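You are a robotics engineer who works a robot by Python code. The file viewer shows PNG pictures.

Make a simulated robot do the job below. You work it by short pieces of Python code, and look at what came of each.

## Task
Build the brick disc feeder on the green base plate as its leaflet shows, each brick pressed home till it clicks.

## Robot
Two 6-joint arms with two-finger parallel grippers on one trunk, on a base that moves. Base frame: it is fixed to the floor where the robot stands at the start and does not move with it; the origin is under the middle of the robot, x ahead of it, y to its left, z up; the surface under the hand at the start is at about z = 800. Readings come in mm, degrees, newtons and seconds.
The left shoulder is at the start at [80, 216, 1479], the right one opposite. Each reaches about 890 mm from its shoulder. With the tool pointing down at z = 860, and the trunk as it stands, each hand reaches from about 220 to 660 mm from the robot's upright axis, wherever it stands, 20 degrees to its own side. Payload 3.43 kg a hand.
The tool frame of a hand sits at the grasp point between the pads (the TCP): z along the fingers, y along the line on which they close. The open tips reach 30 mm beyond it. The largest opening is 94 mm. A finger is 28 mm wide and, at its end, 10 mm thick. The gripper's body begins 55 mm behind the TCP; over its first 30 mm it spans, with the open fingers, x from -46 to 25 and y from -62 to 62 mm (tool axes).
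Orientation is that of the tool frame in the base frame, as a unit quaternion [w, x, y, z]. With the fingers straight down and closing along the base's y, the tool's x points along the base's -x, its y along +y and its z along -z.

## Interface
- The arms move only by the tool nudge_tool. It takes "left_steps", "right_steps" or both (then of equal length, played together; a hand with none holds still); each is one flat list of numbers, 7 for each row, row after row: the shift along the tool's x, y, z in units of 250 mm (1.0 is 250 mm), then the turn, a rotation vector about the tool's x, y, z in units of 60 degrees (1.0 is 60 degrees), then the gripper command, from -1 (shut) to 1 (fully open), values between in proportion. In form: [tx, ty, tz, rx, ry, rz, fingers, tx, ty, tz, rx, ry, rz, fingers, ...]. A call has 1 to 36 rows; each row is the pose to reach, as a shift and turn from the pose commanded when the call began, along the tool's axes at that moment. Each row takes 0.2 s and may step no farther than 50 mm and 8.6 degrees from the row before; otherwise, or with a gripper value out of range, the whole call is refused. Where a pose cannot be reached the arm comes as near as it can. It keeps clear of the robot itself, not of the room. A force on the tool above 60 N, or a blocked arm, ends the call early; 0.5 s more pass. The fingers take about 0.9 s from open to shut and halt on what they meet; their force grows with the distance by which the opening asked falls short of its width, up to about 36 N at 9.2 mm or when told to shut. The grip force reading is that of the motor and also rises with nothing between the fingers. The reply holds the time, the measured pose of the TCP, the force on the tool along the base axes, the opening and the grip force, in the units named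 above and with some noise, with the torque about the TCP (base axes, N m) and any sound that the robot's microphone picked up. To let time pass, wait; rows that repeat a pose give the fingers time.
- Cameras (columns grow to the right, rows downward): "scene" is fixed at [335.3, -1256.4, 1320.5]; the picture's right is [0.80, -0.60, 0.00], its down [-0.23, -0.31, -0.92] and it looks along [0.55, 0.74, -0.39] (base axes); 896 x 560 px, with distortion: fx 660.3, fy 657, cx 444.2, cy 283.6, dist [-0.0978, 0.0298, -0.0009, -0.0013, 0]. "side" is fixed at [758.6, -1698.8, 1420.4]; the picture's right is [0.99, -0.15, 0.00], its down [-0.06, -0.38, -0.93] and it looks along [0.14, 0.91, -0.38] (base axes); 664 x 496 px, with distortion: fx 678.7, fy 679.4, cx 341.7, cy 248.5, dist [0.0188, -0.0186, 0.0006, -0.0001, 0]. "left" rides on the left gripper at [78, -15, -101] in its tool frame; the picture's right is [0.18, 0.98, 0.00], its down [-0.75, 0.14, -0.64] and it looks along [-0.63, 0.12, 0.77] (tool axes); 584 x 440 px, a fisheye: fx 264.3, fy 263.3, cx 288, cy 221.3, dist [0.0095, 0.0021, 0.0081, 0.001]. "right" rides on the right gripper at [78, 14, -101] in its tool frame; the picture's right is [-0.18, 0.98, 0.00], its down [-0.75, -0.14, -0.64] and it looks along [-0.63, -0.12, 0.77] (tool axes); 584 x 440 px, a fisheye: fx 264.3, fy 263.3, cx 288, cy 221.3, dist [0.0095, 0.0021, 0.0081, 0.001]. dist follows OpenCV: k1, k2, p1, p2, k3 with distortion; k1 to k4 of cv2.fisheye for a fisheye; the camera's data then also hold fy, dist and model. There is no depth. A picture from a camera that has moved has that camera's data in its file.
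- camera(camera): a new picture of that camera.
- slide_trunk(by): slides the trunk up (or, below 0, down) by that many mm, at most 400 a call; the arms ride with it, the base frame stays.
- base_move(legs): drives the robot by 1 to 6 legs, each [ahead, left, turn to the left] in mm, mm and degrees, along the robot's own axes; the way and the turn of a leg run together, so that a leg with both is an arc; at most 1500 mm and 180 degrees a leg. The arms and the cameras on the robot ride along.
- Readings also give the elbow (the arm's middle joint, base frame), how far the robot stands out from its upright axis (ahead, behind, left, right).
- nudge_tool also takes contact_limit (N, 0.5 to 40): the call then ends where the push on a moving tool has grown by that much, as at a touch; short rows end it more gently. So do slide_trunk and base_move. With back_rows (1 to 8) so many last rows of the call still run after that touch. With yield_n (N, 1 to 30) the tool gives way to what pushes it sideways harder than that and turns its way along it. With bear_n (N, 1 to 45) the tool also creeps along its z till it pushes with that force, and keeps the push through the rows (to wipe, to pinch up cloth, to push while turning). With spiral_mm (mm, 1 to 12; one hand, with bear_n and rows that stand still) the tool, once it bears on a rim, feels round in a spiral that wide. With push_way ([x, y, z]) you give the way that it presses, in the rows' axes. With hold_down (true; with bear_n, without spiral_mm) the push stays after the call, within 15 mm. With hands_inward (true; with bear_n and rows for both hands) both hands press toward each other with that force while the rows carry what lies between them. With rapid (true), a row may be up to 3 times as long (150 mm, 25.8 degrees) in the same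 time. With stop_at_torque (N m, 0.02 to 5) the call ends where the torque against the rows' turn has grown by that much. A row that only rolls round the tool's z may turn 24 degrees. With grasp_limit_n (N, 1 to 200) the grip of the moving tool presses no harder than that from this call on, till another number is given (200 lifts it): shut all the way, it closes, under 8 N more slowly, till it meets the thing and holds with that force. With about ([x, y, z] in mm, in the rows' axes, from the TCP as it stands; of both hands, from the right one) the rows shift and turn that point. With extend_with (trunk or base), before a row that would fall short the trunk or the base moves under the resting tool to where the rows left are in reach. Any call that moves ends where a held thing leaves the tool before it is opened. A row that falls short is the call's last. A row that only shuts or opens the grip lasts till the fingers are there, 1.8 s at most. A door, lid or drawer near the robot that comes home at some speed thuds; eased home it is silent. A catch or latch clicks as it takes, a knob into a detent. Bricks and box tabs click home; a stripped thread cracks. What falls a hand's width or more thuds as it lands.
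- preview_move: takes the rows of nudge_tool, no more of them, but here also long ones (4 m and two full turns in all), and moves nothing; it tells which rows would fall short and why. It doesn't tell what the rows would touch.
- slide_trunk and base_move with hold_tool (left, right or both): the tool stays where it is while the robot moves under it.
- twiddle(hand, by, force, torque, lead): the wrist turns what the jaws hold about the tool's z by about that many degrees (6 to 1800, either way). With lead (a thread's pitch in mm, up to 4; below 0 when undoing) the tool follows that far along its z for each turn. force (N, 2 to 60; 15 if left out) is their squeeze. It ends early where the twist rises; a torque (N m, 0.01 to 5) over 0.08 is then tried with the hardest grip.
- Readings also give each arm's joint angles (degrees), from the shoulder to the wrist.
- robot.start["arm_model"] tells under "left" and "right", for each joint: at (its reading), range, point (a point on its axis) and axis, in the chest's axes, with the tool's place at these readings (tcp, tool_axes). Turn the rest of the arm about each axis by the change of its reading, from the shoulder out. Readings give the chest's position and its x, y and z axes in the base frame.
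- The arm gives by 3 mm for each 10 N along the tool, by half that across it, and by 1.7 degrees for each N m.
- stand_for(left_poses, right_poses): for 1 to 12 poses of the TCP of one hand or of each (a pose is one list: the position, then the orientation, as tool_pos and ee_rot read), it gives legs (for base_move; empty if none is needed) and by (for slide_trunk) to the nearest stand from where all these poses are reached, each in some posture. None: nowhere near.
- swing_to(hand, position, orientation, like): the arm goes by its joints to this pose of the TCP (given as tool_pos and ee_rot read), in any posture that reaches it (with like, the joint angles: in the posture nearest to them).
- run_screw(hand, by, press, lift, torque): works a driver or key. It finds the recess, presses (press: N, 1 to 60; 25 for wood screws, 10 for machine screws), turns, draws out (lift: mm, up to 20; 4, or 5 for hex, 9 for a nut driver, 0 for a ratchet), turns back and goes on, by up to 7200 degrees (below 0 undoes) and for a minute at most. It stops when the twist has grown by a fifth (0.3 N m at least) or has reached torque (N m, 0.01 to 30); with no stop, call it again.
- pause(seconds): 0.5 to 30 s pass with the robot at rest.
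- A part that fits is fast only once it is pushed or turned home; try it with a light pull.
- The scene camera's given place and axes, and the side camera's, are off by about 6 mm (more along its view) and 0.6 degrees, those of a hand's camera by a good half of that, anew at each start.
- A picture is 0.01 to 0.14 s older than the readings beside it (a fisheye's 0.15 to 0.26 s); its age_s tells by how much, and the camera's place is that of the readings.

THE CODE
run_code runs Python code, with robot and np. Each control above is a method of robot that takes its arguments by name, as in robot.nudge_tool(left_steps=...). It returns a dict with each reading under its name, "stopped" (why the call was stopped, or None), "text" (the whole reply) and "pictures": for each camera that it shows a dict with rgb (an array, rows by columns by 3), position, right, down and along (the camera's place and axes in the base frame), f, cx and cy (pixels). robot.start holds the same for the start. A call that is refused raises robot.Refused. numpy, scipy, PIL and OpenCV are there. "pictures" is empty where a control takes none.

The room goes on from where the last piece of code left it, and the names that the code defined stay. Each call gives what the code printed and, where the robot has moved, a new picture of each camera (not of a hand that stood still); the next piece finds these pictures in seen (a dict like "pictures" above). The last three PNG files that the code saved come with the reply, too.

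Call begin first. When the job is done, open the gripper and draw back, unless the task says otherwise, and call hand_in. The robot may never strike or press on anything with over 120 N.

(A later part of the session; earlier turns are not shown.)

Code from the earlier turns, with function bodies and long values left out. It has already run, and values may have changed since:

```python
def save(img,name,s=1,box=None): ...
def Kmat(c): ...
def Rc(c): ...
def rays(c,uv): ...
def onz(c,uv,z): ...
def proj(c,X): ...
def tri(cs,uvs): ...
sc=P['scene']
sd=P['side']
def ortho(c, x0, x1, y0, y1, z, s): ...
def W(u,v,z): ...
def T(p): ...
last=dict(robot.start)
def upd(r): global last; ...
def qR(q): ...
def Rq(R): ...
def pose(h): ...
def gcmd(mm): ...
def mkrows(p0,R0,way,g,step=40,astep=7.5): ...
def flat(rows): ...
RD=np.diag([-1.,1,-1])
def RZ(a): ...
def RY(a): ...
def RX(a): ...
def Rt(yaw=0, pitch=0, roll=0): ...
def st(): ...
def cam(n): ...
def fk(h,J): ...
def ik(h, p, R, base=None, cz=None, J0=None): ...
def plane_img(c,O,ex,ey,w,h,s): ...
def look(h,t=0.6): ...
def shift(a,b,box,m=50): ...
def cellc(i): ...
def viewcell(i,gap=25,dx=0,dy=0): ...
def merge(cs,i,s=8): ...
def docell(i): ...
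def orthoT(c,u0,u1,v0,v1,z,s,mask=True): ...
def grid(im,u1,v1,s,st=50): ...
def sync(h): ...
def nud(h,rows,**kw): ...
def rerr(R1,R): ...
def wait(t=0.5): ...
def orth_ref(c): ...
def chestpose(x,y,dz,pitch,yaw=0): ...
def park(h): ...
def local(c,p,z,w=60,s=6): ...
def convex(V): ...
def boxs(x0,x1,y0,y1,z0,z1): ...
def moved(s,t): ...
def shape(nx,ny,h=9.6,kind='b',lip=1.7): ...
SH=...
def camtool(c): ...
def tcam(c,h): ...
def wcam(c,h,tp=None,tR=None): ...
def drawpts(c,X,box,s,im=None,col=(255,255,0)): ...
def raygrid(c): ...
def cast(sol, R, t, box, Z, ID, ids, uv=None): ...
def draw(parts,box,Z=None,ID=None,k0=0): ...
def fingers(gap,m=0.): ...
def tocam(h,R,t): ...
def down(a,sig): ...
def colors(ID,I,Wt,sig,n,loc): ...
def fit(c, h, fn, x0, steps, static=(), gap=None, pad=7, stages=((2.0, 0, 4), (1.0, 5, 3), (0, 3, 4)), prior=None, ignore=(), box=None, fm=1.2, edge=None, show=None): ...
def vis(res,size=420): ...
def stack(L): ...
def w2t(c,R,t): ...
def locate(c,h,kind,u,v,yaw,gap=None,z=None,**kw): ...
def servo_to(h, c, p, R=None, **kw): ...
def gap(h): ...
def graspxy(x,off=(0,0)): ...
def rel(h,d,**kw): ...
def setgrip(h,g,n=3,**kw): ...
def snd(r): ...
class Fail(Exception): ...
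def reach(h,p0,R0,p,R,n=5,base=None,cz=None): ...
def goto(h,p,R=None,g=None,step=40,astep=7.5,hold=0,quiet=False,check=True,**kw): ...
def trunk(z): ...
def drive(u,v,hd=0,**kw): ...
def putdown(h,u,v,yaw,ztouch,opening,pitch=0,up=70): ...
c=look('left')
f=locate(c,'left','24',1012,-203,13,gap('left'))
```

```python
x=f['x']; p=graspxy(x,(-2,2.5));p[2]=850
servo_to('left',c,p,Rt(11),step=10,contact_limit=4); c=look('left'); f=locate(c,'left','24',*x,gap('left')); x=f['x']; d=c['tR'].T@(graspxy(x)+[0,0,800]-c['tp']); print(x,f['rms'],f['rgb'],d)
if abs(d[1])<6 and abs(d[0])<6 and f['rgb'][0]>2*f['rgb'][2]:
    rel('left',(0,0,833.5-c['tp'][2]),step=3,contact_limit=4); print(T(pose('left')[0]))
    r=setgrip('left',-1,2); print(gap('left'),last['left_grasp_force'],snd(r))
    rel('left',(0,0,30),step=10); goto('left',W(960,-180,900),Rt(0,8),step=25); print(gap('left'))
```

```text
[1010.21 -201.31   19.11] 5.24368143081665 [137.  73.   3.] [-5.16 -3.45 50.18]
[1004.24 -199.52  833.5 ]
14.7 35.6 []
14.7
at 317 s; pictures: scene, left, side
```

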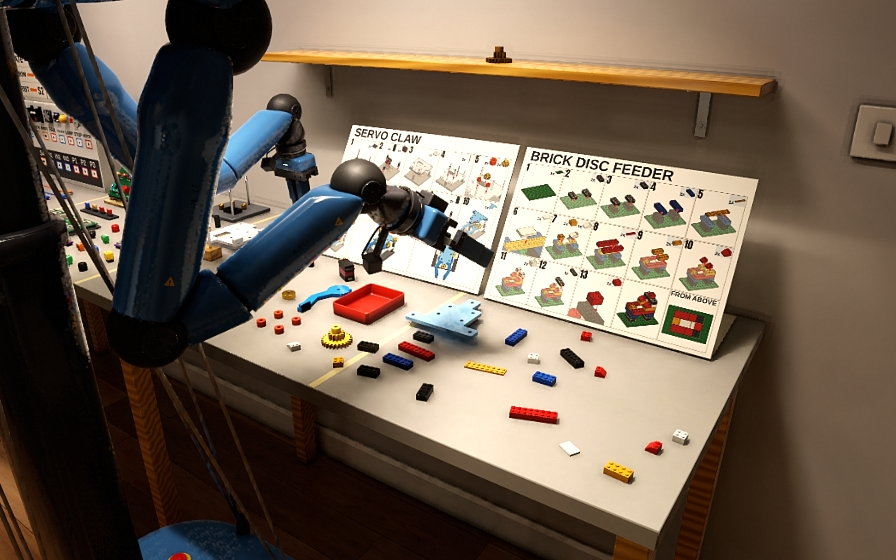

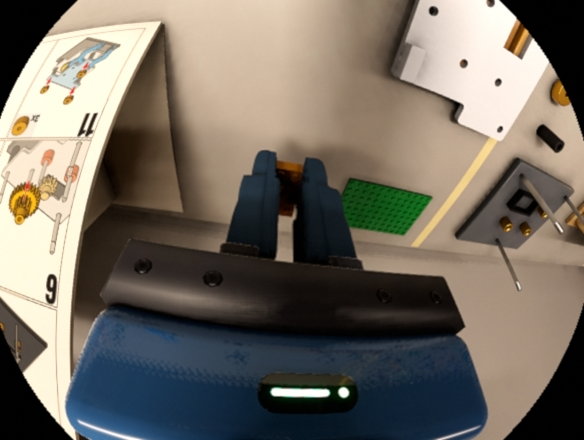

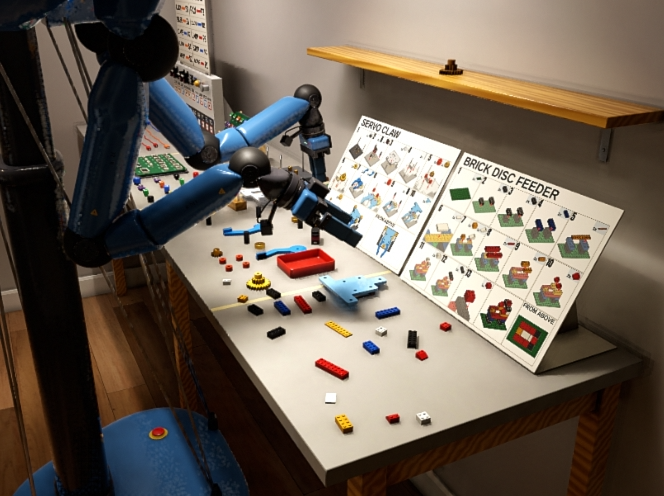

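```python
goto('left',W(920,-180,915),Rt(0,25))
goto('left',W(820,-200,925),Rt(0,35))
trunk(1380); drive(273,-440); drive(273,-730); st()
goto('left',W(770,-800,935),Rt(-30,8))
putdown('left',835,-790,-45,833.5,32)
c=look('left'); f=locate(c,'left','24',838,-793,-45,gap('left')); print(f['x'],f['rms']); st()
save(grid(orthoT(c,700,920,-950,-700,805,3),920,-700,3),'a.png')
```

```text
base uv [ 271.78 -730.48] hd -0.4 chest z 1378.8 out [504.0, 386.0, 341.0, 384.0]
left [ 747.37 -495.32 1004.1 ] ypr [ -0.06 -34.99  -0.08] gap 14.7 gf 36.3 F [-0.2, 0.6, -0.1] J [5.2, -5.7, 0.0, 131.9, 2.9, -91.3, -4.0]
right [  666.22 -1055.36  1049.7 ] ypr [-17.52 -54.93   0.24] gap 93.8 gf 0.0 F [0.1, 0.1, 0.5] J [19.5, -26.3, 0.0, 147.0, 2.2, -65.8, -2.3]
goto off left 5.9 0.2
down stopped in row 7 (left hand): the force on the tool changed by as much as was asked; the commanded pose now lies on the row's line, as far along as the tool got [ 837.12 -790.53  833.2 ] [0.8, -0.3, 1.7]
[ 839.43 -793.94  -44.68] 5.218766689300537
base uv [ 271.75 -730.58] hd -0.4 chest z 1378.0 out [618.0, 386.0, 341.0, 384.0]
left [ 838.72 -786.64  902.7 ] ypr [-44.9   -0.14  -0.09] gap 31.8 gf 0.1 F [-0.3, -0.9, -0.5] J [-28.8, 34.5, 0.0, 63.6, 0.1, -98.1, -15.7]
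right [  665.9 -1054.1  1049.6] ypr [-17.43 -54.92   0.06] gap 93.8 gf 0.0 F [0.6, 0.2, -0.2] J [19.5, -26.3, 0.0, 147.0, 2.3, -65.8, -2.4]
at 337 s; pictures: scene, right, left, side, a.png
```

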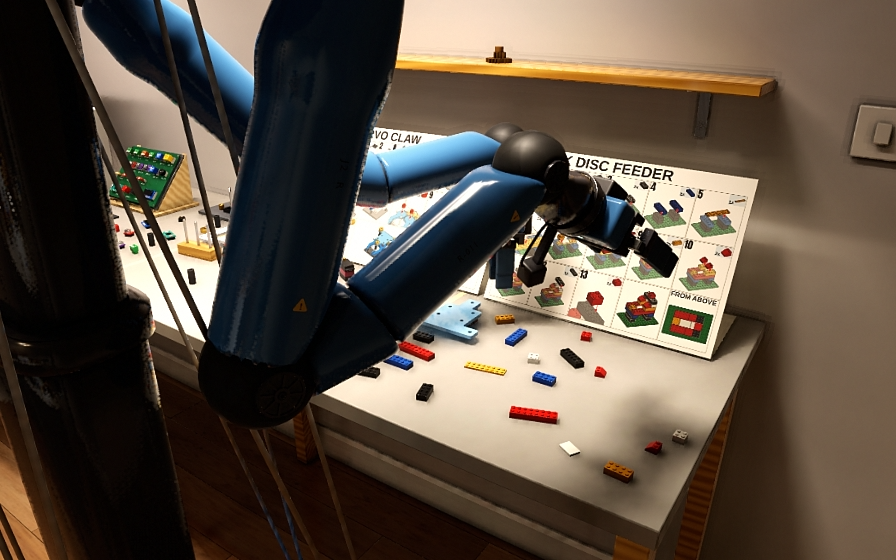

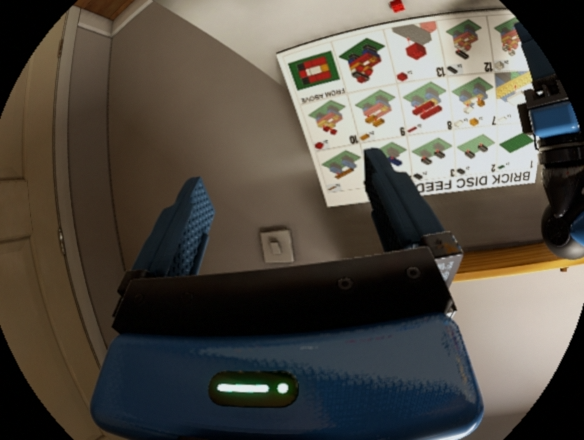

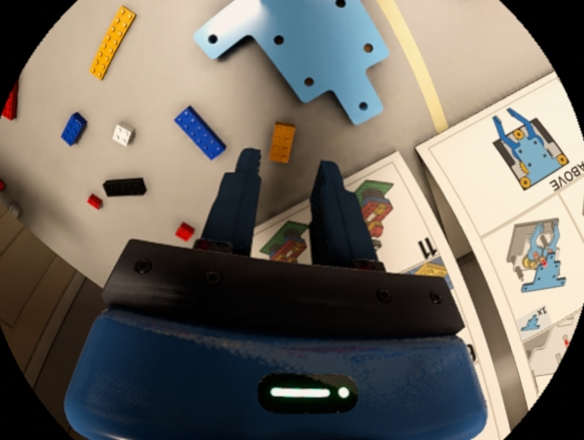

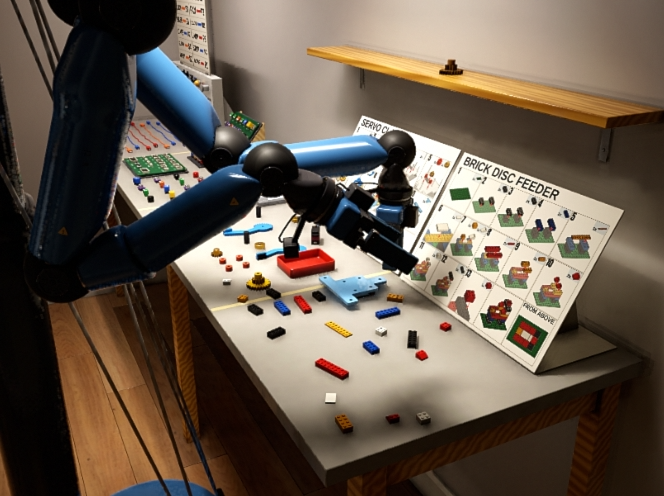

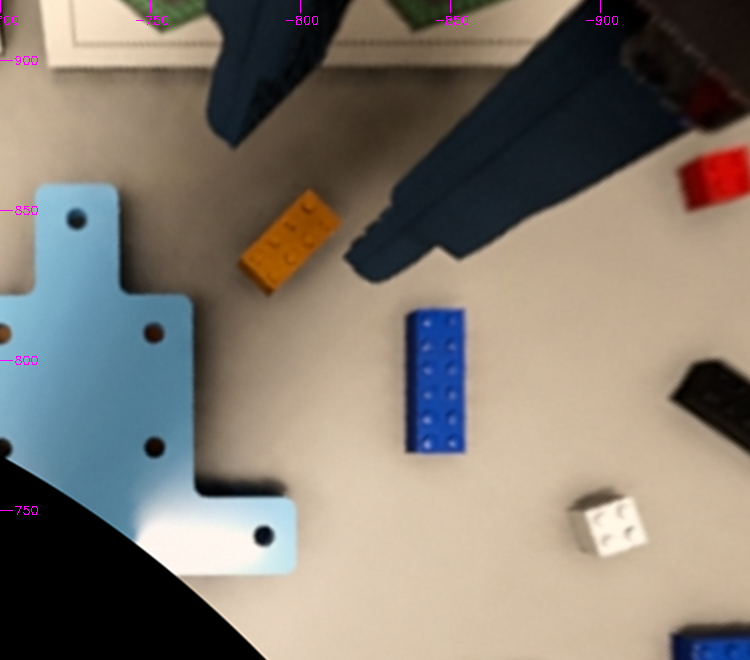

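```python
goto('left',W(790,-760,935),Rt(-20,10))
goto('left',W(750,-490,1000),Rt(0,35))
drive(273,-440); drive(340,-440); st()
goto('left',W(860,-200,1090),Rt(0,80),g=1); b1=look('left')
goto('left',W(860,-20,1090),Rt(0,80)); b2=look('left')
save(np.vstack([b1['rgb'][0:260,100:480],b2['rgb'][0:260,100:480]]),'a.png',2)
```

```text
base uv [ 335.51 -438.1 ] hd -0.9 chest z 1377.6 out [504.0, 381.0, 379.0, 384.0]
left [ 815.64 -199.39 1000.2 ] ypr [ -0.54 -35.04   0.31] gap 31.8 gf 0.0 F [0.8, -0.1, -1.1] J [5.8, -6.0, 0.0, 131.6, 2.9, -90.7, -4.6]
right [ 729.47 -763.14 1049.6 ] ypr [-17.87 -54.92   0.16] gap 93.8 gf 0.1 F [-0.9, -0.3, -0.1] J [19.5, -26.3, 0.0, 147.0, 2.3, -65.8, -2.4]
at 350 s; pictures: scene, right, left, side, a.png
```

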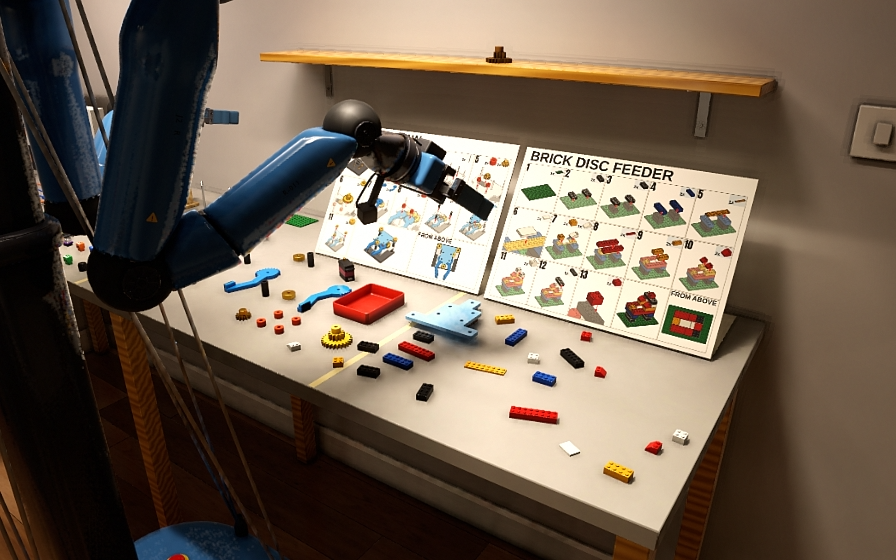

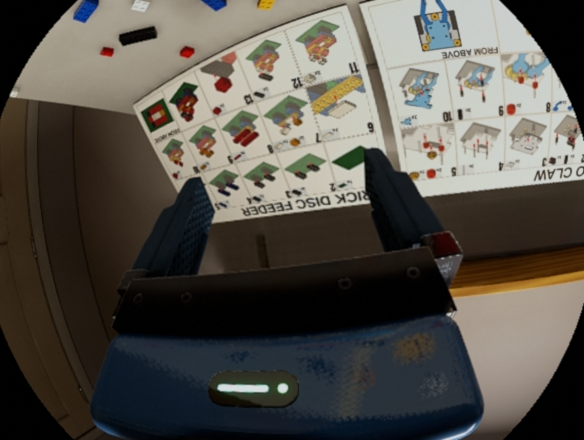

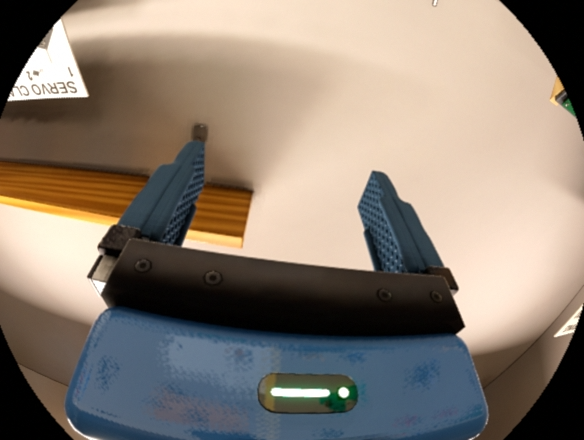

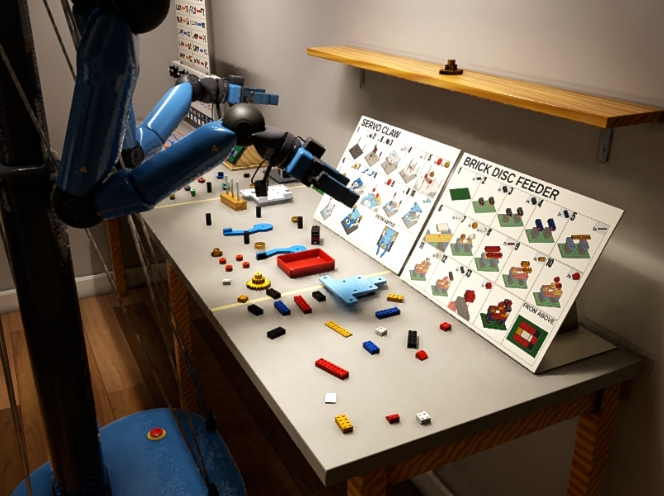

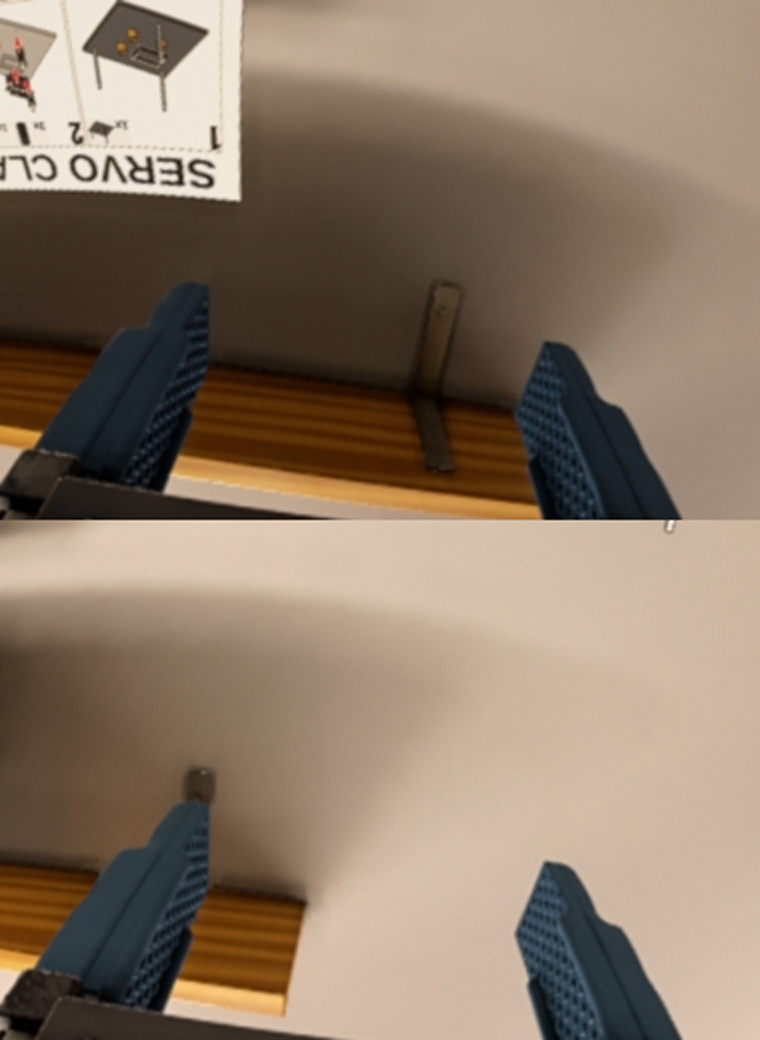

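```python
print('bracket',T(tri([b1,b2],[(100+446/2,282/2),(100+201/2,(767-520)/2)])),'leaflet corner',T(tri([b1,b2],[(100+241/2,100),(88,96.5)])))
uw=T(tri([b1,b2],[(100+446/2,282/2),(100+201/2,(767-520)/2)]))[0]
d=T(rays(b2,[(100+305/2,(903-520)/2),(100+287/2,(993-520)/2)])); o=T(b2['position']); pb=o+d[0]*(uw-o[0])/d[0,0]; print('shelf back',pb,'front',o+d[1]*(pb[2]-o[2])/d[1,2])
goto('left',W(830,-170,1010),Rt(0,35))
trunk(1295)
print(ik('left',W(1028,-72,830),Rt(90)),ik('left',W(960,-100,880),Rt(90)))
goto('left',W(930,-150,915),Rt(0,12))
goto('left',W(970,-100,880),Rt(0,0)); c=look('left')
f=locate(c,'left','base',1040,-72,90,gap('left')); print(f['x'],f['rms']); save(vis(f,600),'a.png'); PL=f['x']
```

```text
bracket [1121.43 -139.85 1104.04] leaflet corner [1043.15 -277.28 1062.02]
shelf back [1121.43  -50.22 1199.46] front [ 994.74  -49.09 1199.46]
(array([ 14.83,  55.76,   0.  ,  24.83,   0.01, -80.6 ,  75.92]), 0.0, array([ 729.91, -146.8 , 1123.41])) (array([  13.73,   35.64,    0.  ,   72.06,    0.01, -107.7 ,   77.01]), 0.0, array([ 654.17, -170.55, 1023.73]))
[1039.81  -71.26   89.32] 4.140849590301514
at 358 s; pictures: scene, right, left, side, a.png
```

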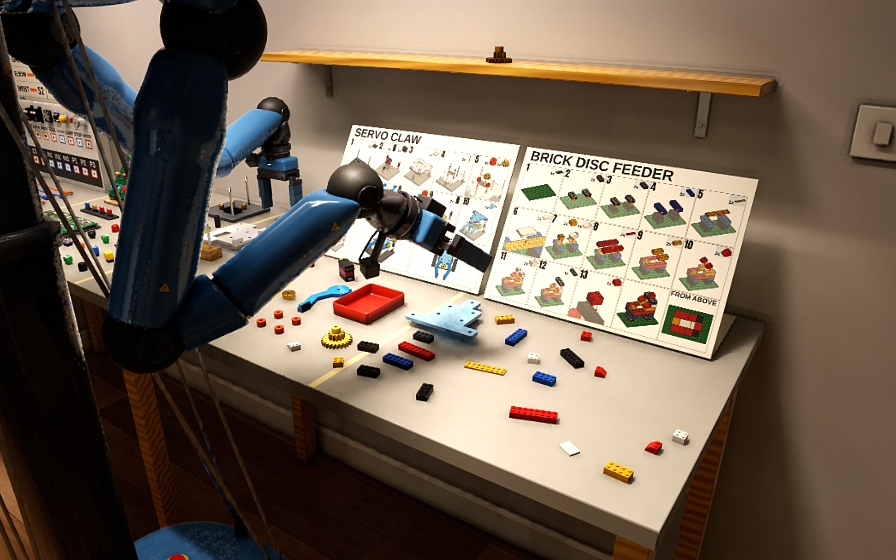

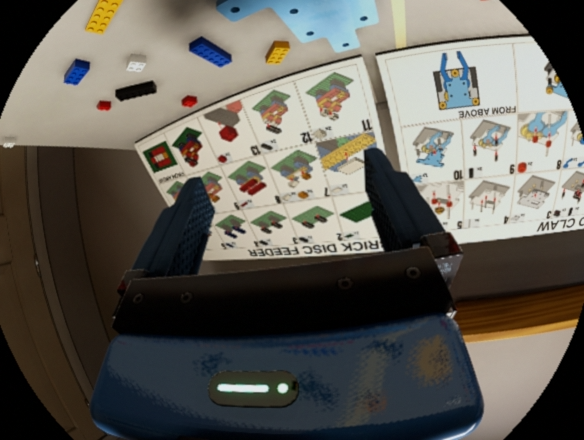

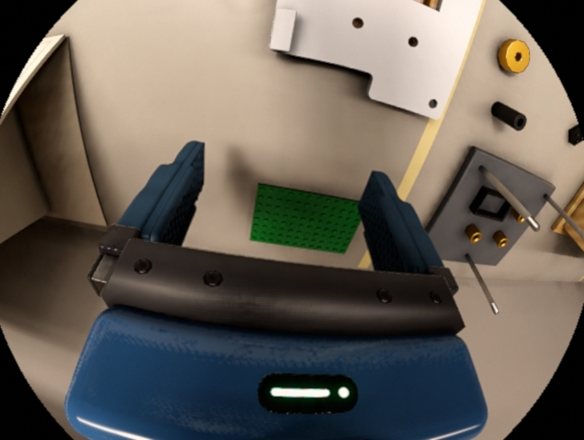

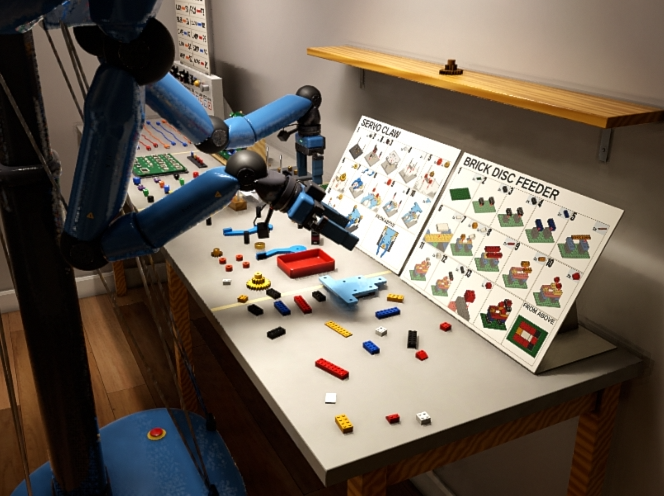

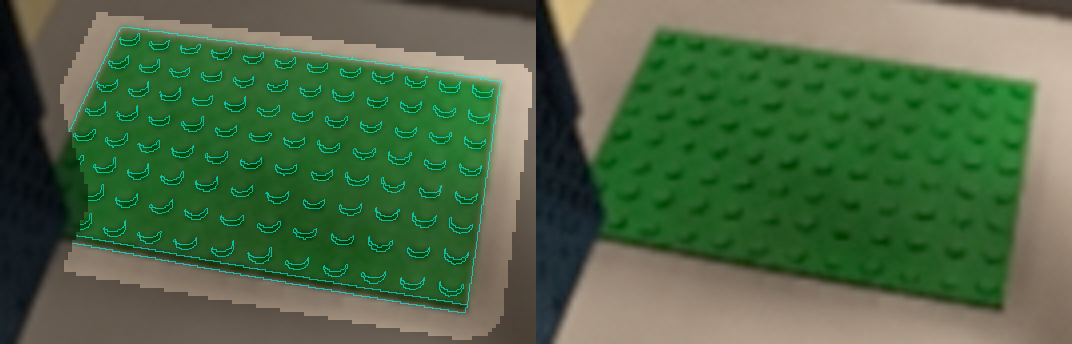

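```python
goto('left',W(970,-90,875),Rt(89.3,0),g=gcmd(84))
goto('left',W(1010,-72,855),step=15)
goto('left',W(1034,-72,850),step=5,contact_limit=4); c=look('left')
f=locate(c,'left','base',*PL,gap('left')); x=f['x']; d=c['tR'].T@(graspxy(x)+[0,0,800]-c['tp']); print(x,f['rms'],f['rgb'],d); save(vis(f,500),'a.png')
if abs(d[1])<7.5 and abs(d[0])<6:
    r=rel('left',(0,0,825-c['tp'][2]),step=1.5,contact_limit=2.5,quiet=True); print(r['stopped'],T(pose('left')[0]),last['left_force'])
```

```text
[1044.6   -71.53   89.09] 12.379627227783203 [ 41. 140.  51.] [ -0.63 -12.2   50.96]
at 364 s; pictures: scene, left, side, a.png
```

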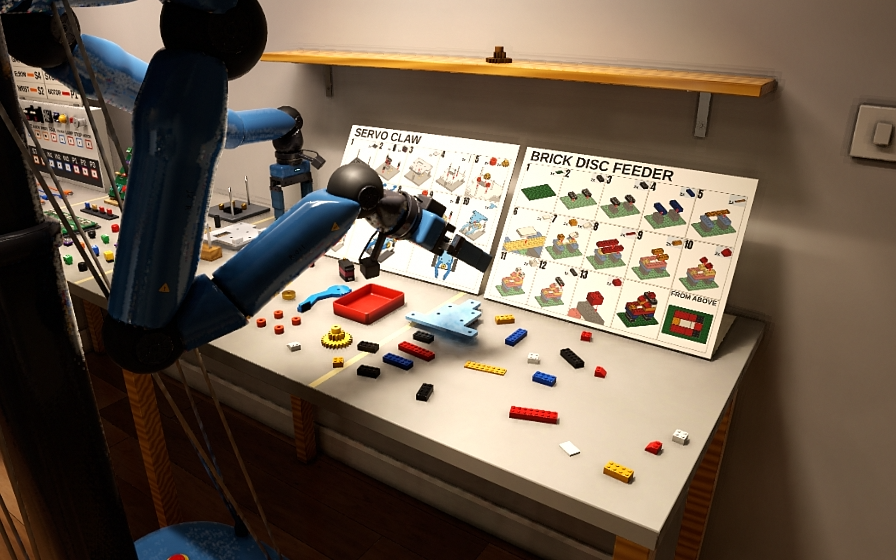

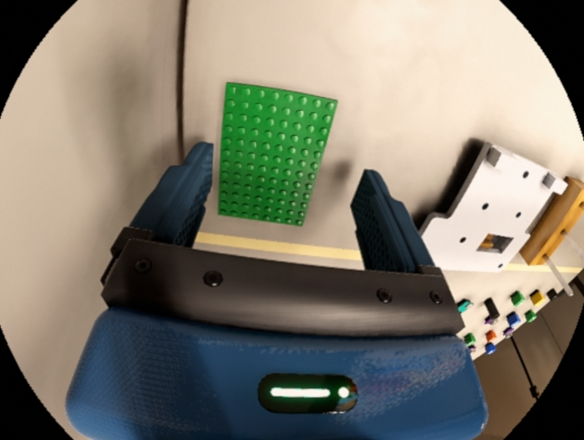

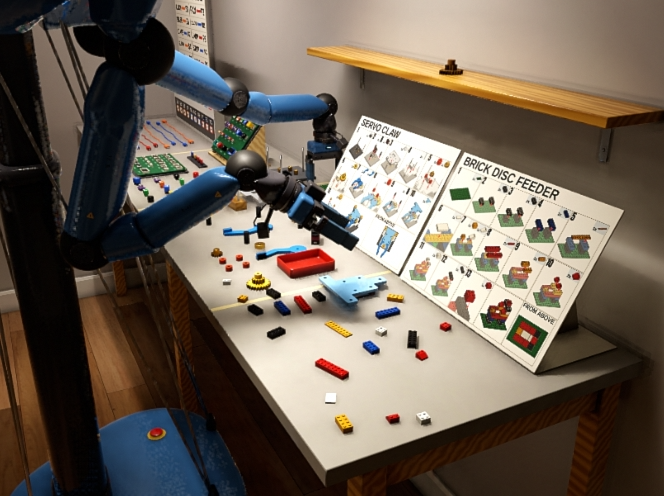

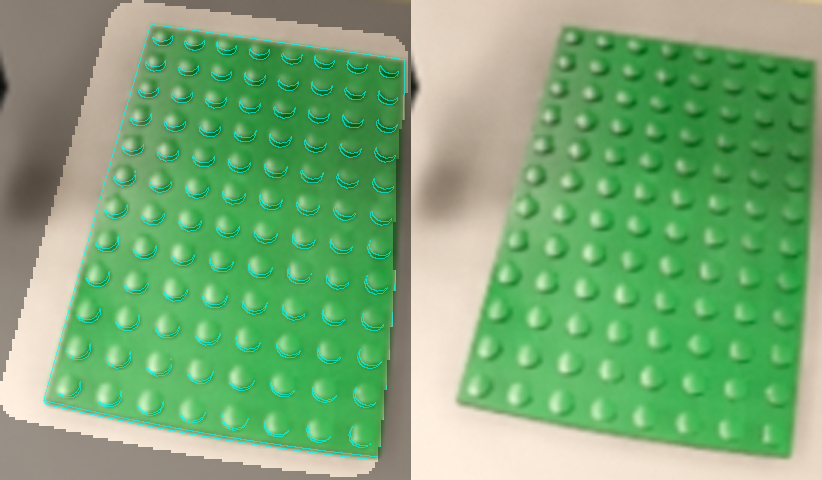

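```python
rel('left',W(3,0,0),g=1,hold=2,contact_limit=4); c=look('left')
f=locate(c,'left','base',*x,gap('left')); x=f['x']; d=c['tR'].T@(graspxy(x)+[0,0,800]-c['tp']); print(x,f['rms'],d)
assert abs(d[1])<12
r=rel('left',(0,0,825-c['tp'][2]),step=1.5,contact_limit=2.5,quiet=True); print(r['stopped'],T(pose('left')[0]),last['left_force'])
r=wait(1); print(r['left_mean force'])
c=look('left'); save(c['rgb'],'a.png',3,(150,60,450,280))
for g in (80,72,66):
    r=setgrip('left',gcmd(g),2); print(g,gap('left'),last['left_grasp_force'],T(last['left_force']))
    if abs(T(last['left_force'])[0])>8: break
```

```text
[1043.87  -72.95   89.1 ] 11.441516876220703 [-0.45 -9.15 51.27]
Traceback (most recent call last):
  File "code37", line 5, in <module>
    r=rel('left',(0,0,825-c['tp'][2]),step=1.5,contact_limit=2.5,quiet=True); print(r['stopped'],T(pose('left')[0]),last['left_force'])
  File "code25", line 2, in rel
    def rel(h,d,**kw): return goto(h,cmd[h][0]+np.array(d,float),**kw)
                              ~~~~^^^^^^^^^^^^^^^^^^^^^^^^^^^^^^^^^^^^
  File "code27", line 14, in goto
    if not ok: raise Fail(f'unreachable {h} {T(p)} {info}')
               ^^^^^^^^^^^^^^^^^^^^^^^^^^^^^^^^^^^^^^^^^^^^
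Fail: unreachable left [1037.   -72.   823.7] (3, array([ 14.63,  62.1 ,   0.  ,  12.47,   0.01, -74.22,  75.41]), 1.8)
at 366 s; pictures: scene, left, side
```

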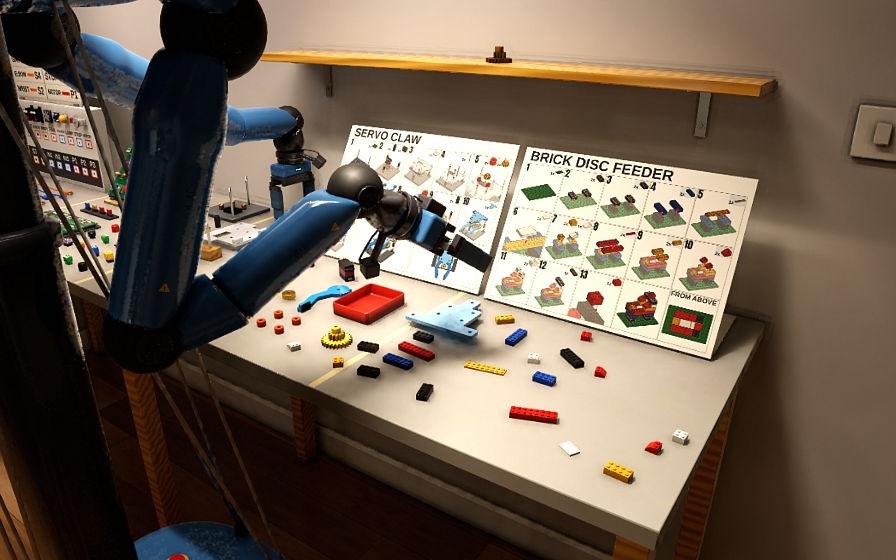

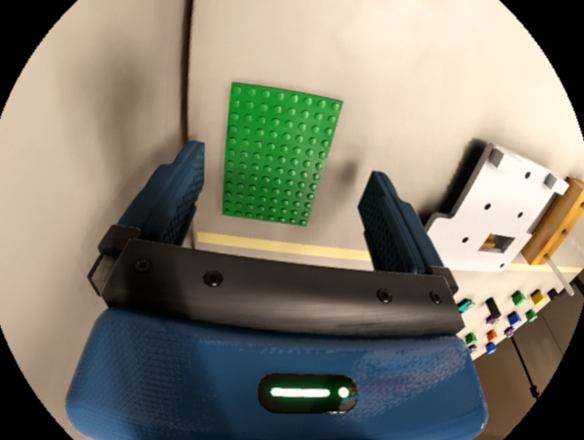

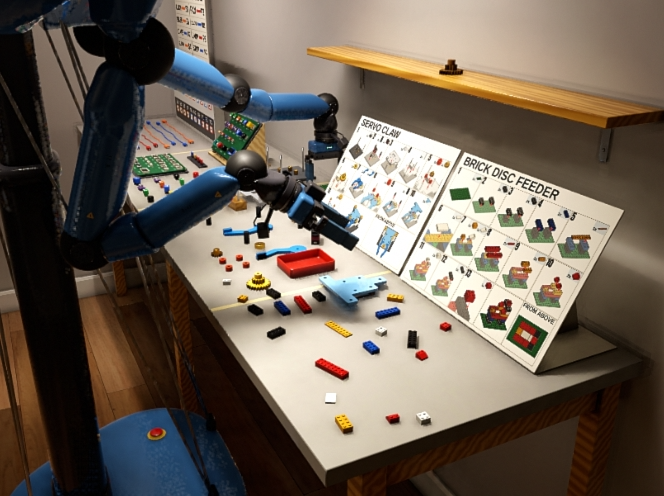

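```python
r=upd(robot.slide_trunk(by=-45,hold_tool='left')); print(r['stopped']); wait(); sync('left'); sync('right'); st()
c=look('left')
f=locate(c,'left','base',*x,gap('left')); x=f['x']; d=c['tR'].T@(graspxy(x)+[0,0,800]-c['tp']); print(x,f['rms'],d)
assert abs(d[1])<12
r=rel('left',(0,0,825-c['tp'][2]),step=1.5,contact_limit=2.5,quiet=True); print(r['stopped'],T(pose('left')[0]),last['left_force'])
r=wait(1); print(r['left_mean force'])
c=look('left'); save(c['rgb'],'a.png',3,(150,60,450,280))
for g in (80,72,66):
    r=setgrip('left',gcmd(g),2); print(g,gap('left'),last['left_grasp_force'],T(last['left_force']))
    if abs(T(last['left_force'])[0])>8: break
```

```text
None
base uv [ 335.51 -438.1 ] hd -0.9 chest z 1253.8 out [755.0, 381.0, 422.0, 384.0]
left [1035.19  -73.14  850.8 ] ypr [89.11  0.14  0.18] gap 93.7 gf 0.0 F [0.0, -0.3, 0.4] J [14.6, 54.0, 0.0, 40.0, 0.0, -94.3, 75.3]
right [ 729.06 -762.16  923.  ] ypr [-17.87 -54.92   0.16] gap 93.8 gf 0.2 F [0.7, 0.3, -0.4] J [19.5, -26.5, 0.0, 146.7, 2.3, -65.4, -2.4]
[1044.48  -72.06   89.09] 12.551848411560059 [-0.58 -8.88 51.27]
stopped in row 17 (left hand): the force on the tool changed by as much as was asked; the commanded pose now lies on the row's line, as far along as the tool got [1035.79  -72.6   830.6 ] [0.4, 0.7, 1.3]
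[-0.65, -0.38, 1.32]
80 79.9 0.2 [0.6  0.54 0.6 ]
72 71.4 0.1 [-1.3 -0.1  0.9]
66 65.4 0.0 [-0.89 -0.13  0.9 ]
at 377 s; pictures: scene, right, left, side, a.png
```

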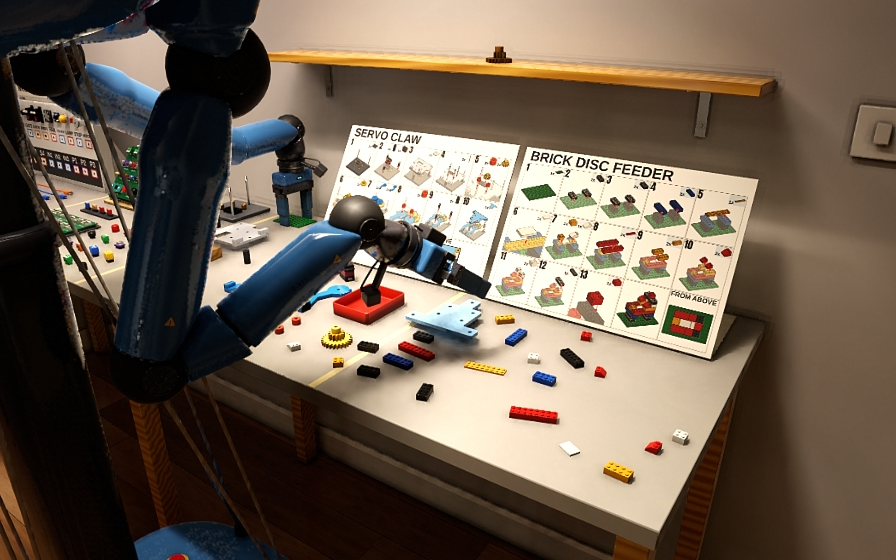

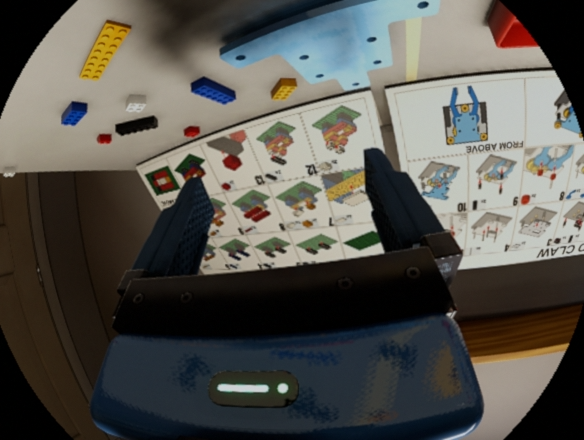

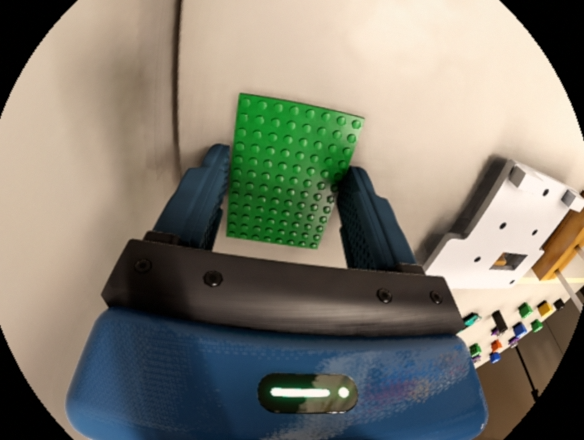

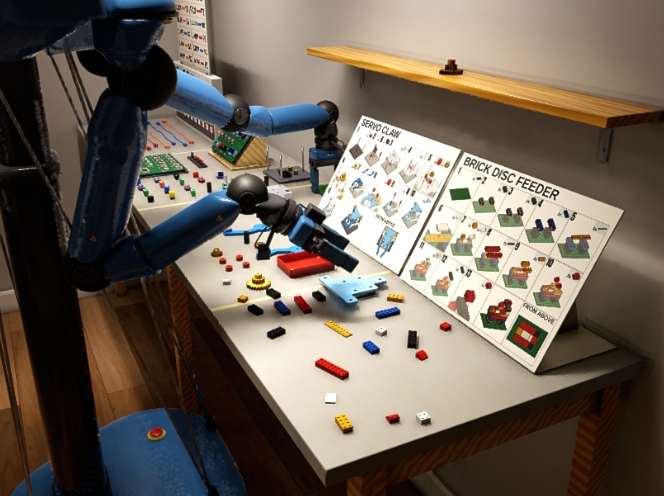

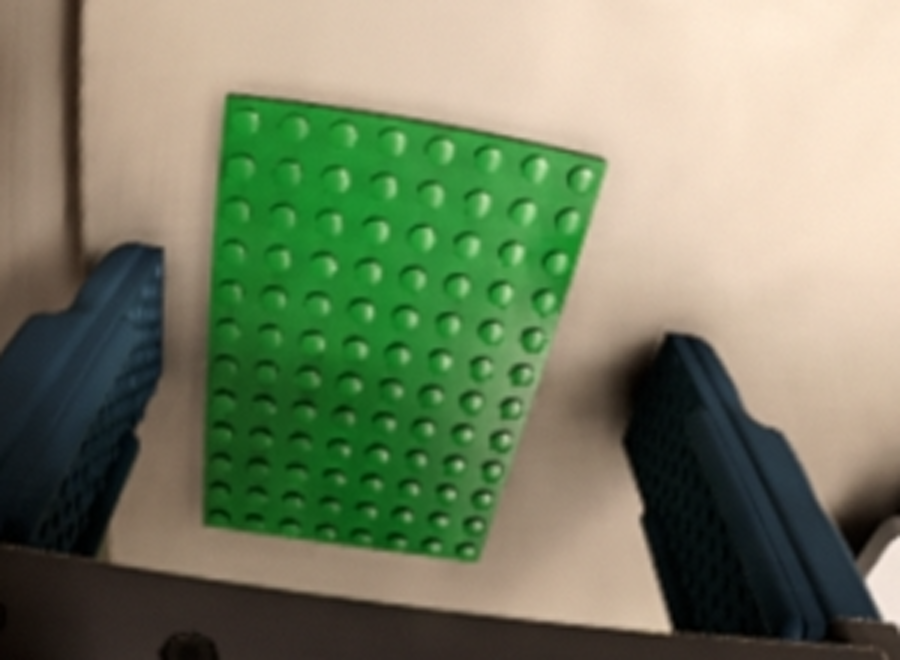

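```python
r=setgrip('left',gcmd(57),3); print(gap('left'),last['left_grasp_force'],snd(r))
r=rel('left',W(-5,0,15),step=4); print(gap('left'),last['left_grasp_force'],snd(r),last['left_force'])
c=look('left'); st()
def heldfn(kind,yaw0): return lambda x:[(SH[kind],RX(x[3])@RY(x[4])@RZ(x[5])@RD@RZ(yaw0),np.array(x[:3]))]
f=fit(c,'left',heldfn('base',0),[0,-1,30,0,0,0],[.3,.3,.4,.4,.4,.3],gap=gap('left'),fm=2.5); print(f['x'],f['sd'],f['rms']); save(vis(f,600),'a.png')
```

```text
63.0 22.5 []
63.0 23.1 [] [0.6, -1.2, -0.1]
base uv [ 335.51 -438.1 ] hd -0.9 chest z 1253.8 out [736.0, 381.0, 421.0, 384.0]
left [1030.26  -75.3   844.1 ] ypr [89.11  0.    0.  ] gap 63.0 gf 22.6 F [0.7, -0.4, 0.3] J [14.6, 52.2, 0.0, 42.6, 0.0, -94.8, 75.4]
right [ 729.06 -762.16  923.  ] ypr [-17.78 -54.92  -0.01] gap 93.8 gf 0.2 F [-0.7, 0.1, -0.7] J [19.5, -26.5, 0.0, 146.6, 2.3, -65.3, -2.4]
[ 0.16 -5.05 26.08 -1.31  2.33 -0.11] [0.03 0.02 0.06 0.08 0.04 0.03] 14.300665855407715
at 380 s; pictures: scene, left, side, a.png
```

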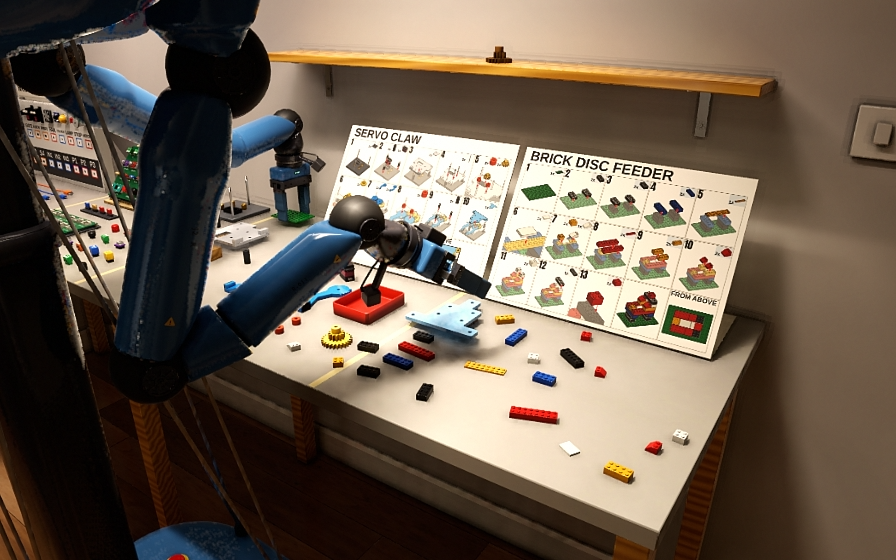

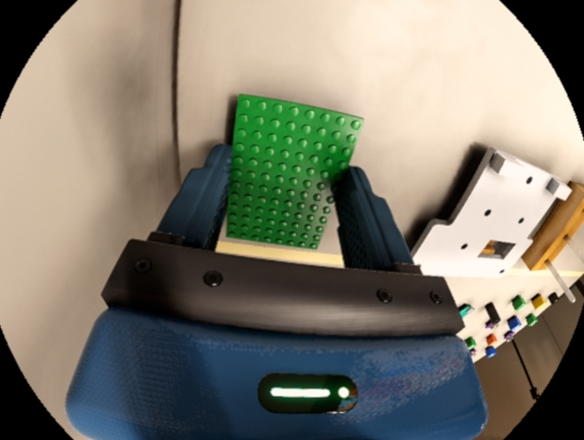

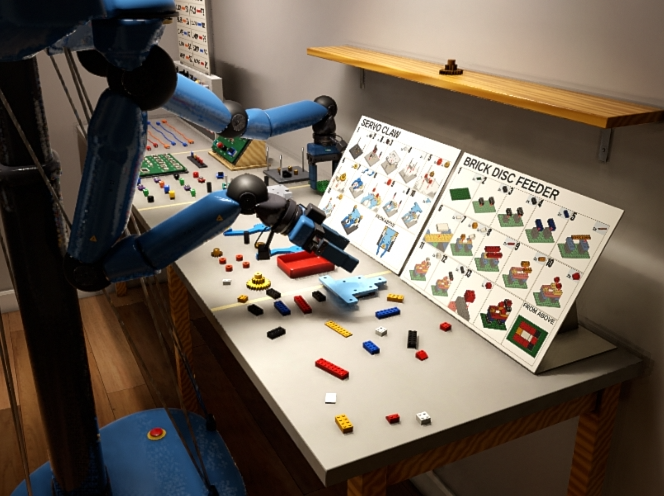

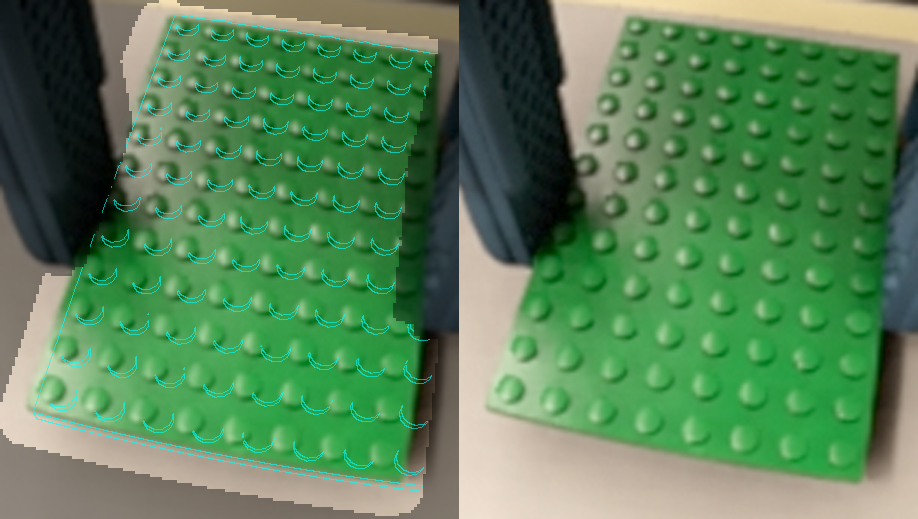

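```python
cplate=c
goto('left',W(985,-110,862),step=15)
trunk(1290)
goto('left',W(950,-150,905),Rt(0,5),step=20,astep=6); 
goto('left',W(920,-180,920),Rt(0,25),step=20,astep=6); print(gap('left'),last['left_grasp_force'])
trunk(1380)
goto('left',W(820,-200,1000),Rt(0,35),step=25)
drive(273,-440); drive(260,-735); st()
goto('left',W(680,-780,925),Rt(-15,12),step=30); c=look('left'); st()
save(grid(orthoT(c,490,790,-1100,-700,805,2.5),790,-700,2.5),'a.png')
```

```text
63.0 22.6
base uv [ 260.99 -726.81] hd -0.9 chest z 1380.0 out [511.0, 389.0, 338.0, 383.0]
left [ 744.92 -489.03 1000.4 ] ypr [  0.14 -35.11  -0.28] gap 63.0 gf 22.7 F [0.8, 0.3, -0.8] J [6.1, -5.1, 0.0, 130.3, 3.3, -90.4, -4.2]
right [  651.86 -1053.56  1050.  ] ypr [-17.78 -54.92  -0.01] gap 93.8 gf 0.2 F [-0.2, 0.5, 0.4] J [19.5, -26.4, 0.0, 146.8, 2.3, -65.6, -2.4]
base uv [ 261.02 -726.71] hd -0.9 chest z 1380.0 out [453.0, 389.0, 338.0, 384.0]
left [ 675.43 -779.08  926.5 ] ypr [-15.05 -11.94  -0.22] gap 63.0 gf 22.2 F [0.1, 0.6, 0.5] J [-40.0, 7.4, 0.0, 107.9, -5.2, -104.3, 24.0]
right [  651.83 -1053.97  1049.8 ] ypr [-17.78 -54.92  -0.01] gap 93.8 gf 0.1 F [-0.6, 0.2, -0.4] J [19.5, -26.4, 0.0, 146.8, 2.3, -65.6, -2.4]
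at 400 s; pictures: scene, right, left, side, a.png
```

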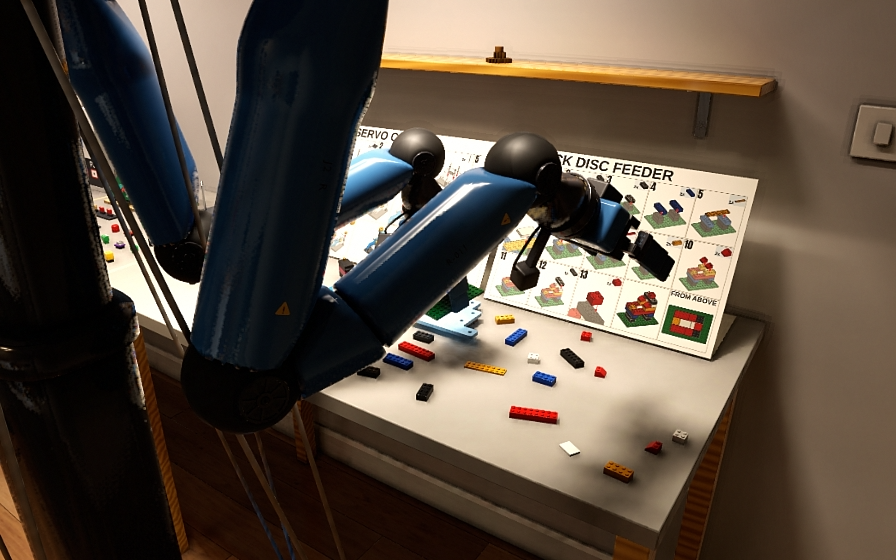

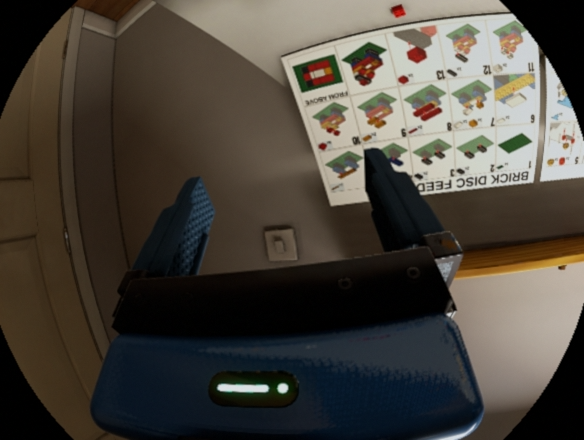

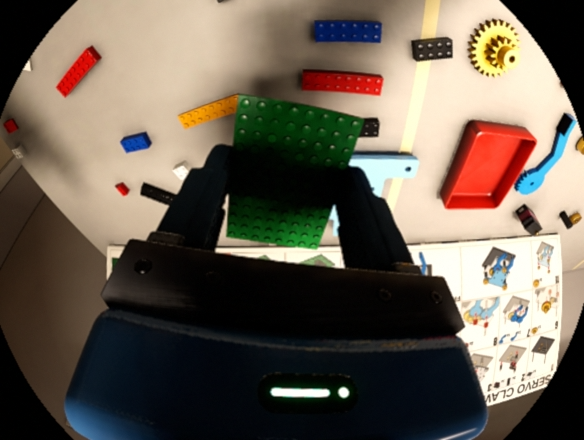

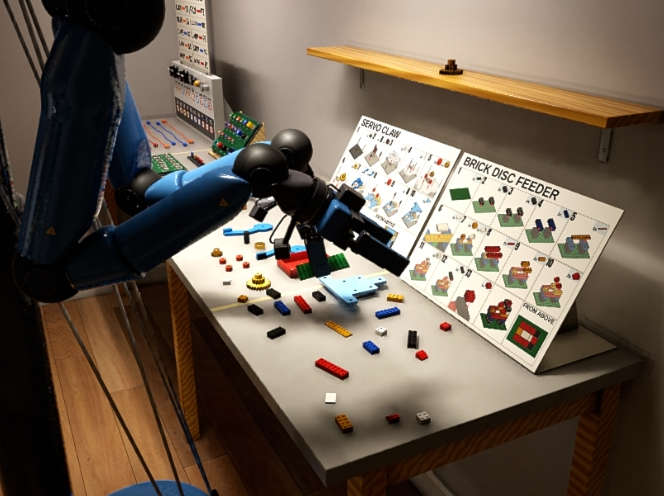

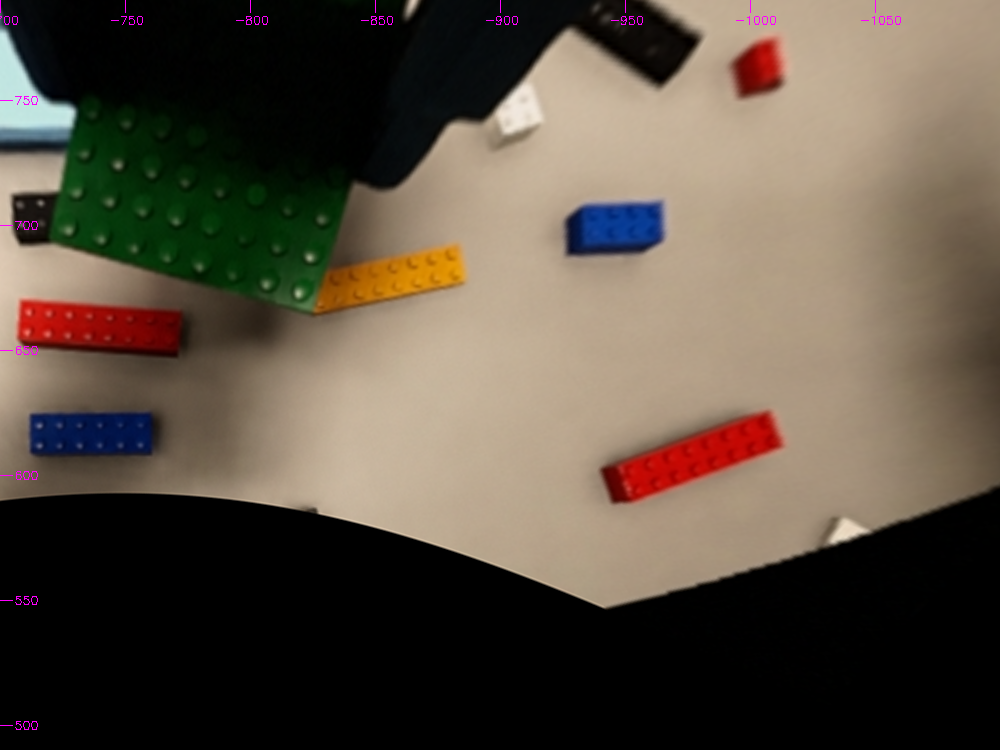

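```python
drive(190,-735)
print(ik('left',W(595,-890,830),Rt(0)))
goto('left',W(625,-830,900),Rt(-10,0),step=30); c=look('left'); st()
save(grid(orthoT(c,490,720,-1050,-720,805,3),720,-720,3,20),'a.png')
```

```text
(array([-47.78,  22.07,   0.  ,  70.34,   0.1 , -92.47,  48.65]), 0.0, array([ 384.29, -650.68, 1058.31]))
base uv [ 187.14 -737.04] hd -0.6 chest z 1381.2 out [492.0, 403.0, 347.0, 384.0]
left [ 627.42 -828.4   900.9 ] ypr [-10.04   0.     0.  ] gap 63.0 gf 22.0 F [0.0, -0.3, 0.0] J [-40.0, 19.1, 0.0, 87.7, 0.0, -106.8, 30.8]
right [  581.87 -1062.64  1049.8 ] ypr [-17.95 -55.03   0.08] gap 93.8 gf 0.0 F [-0.1, -1.3, -0.5] J [19.5, -26.4, 0.0, 146.8, 2.3, -65.6, -2.4]
at 404 s; pictures: scene, right, left, side, a.png
```

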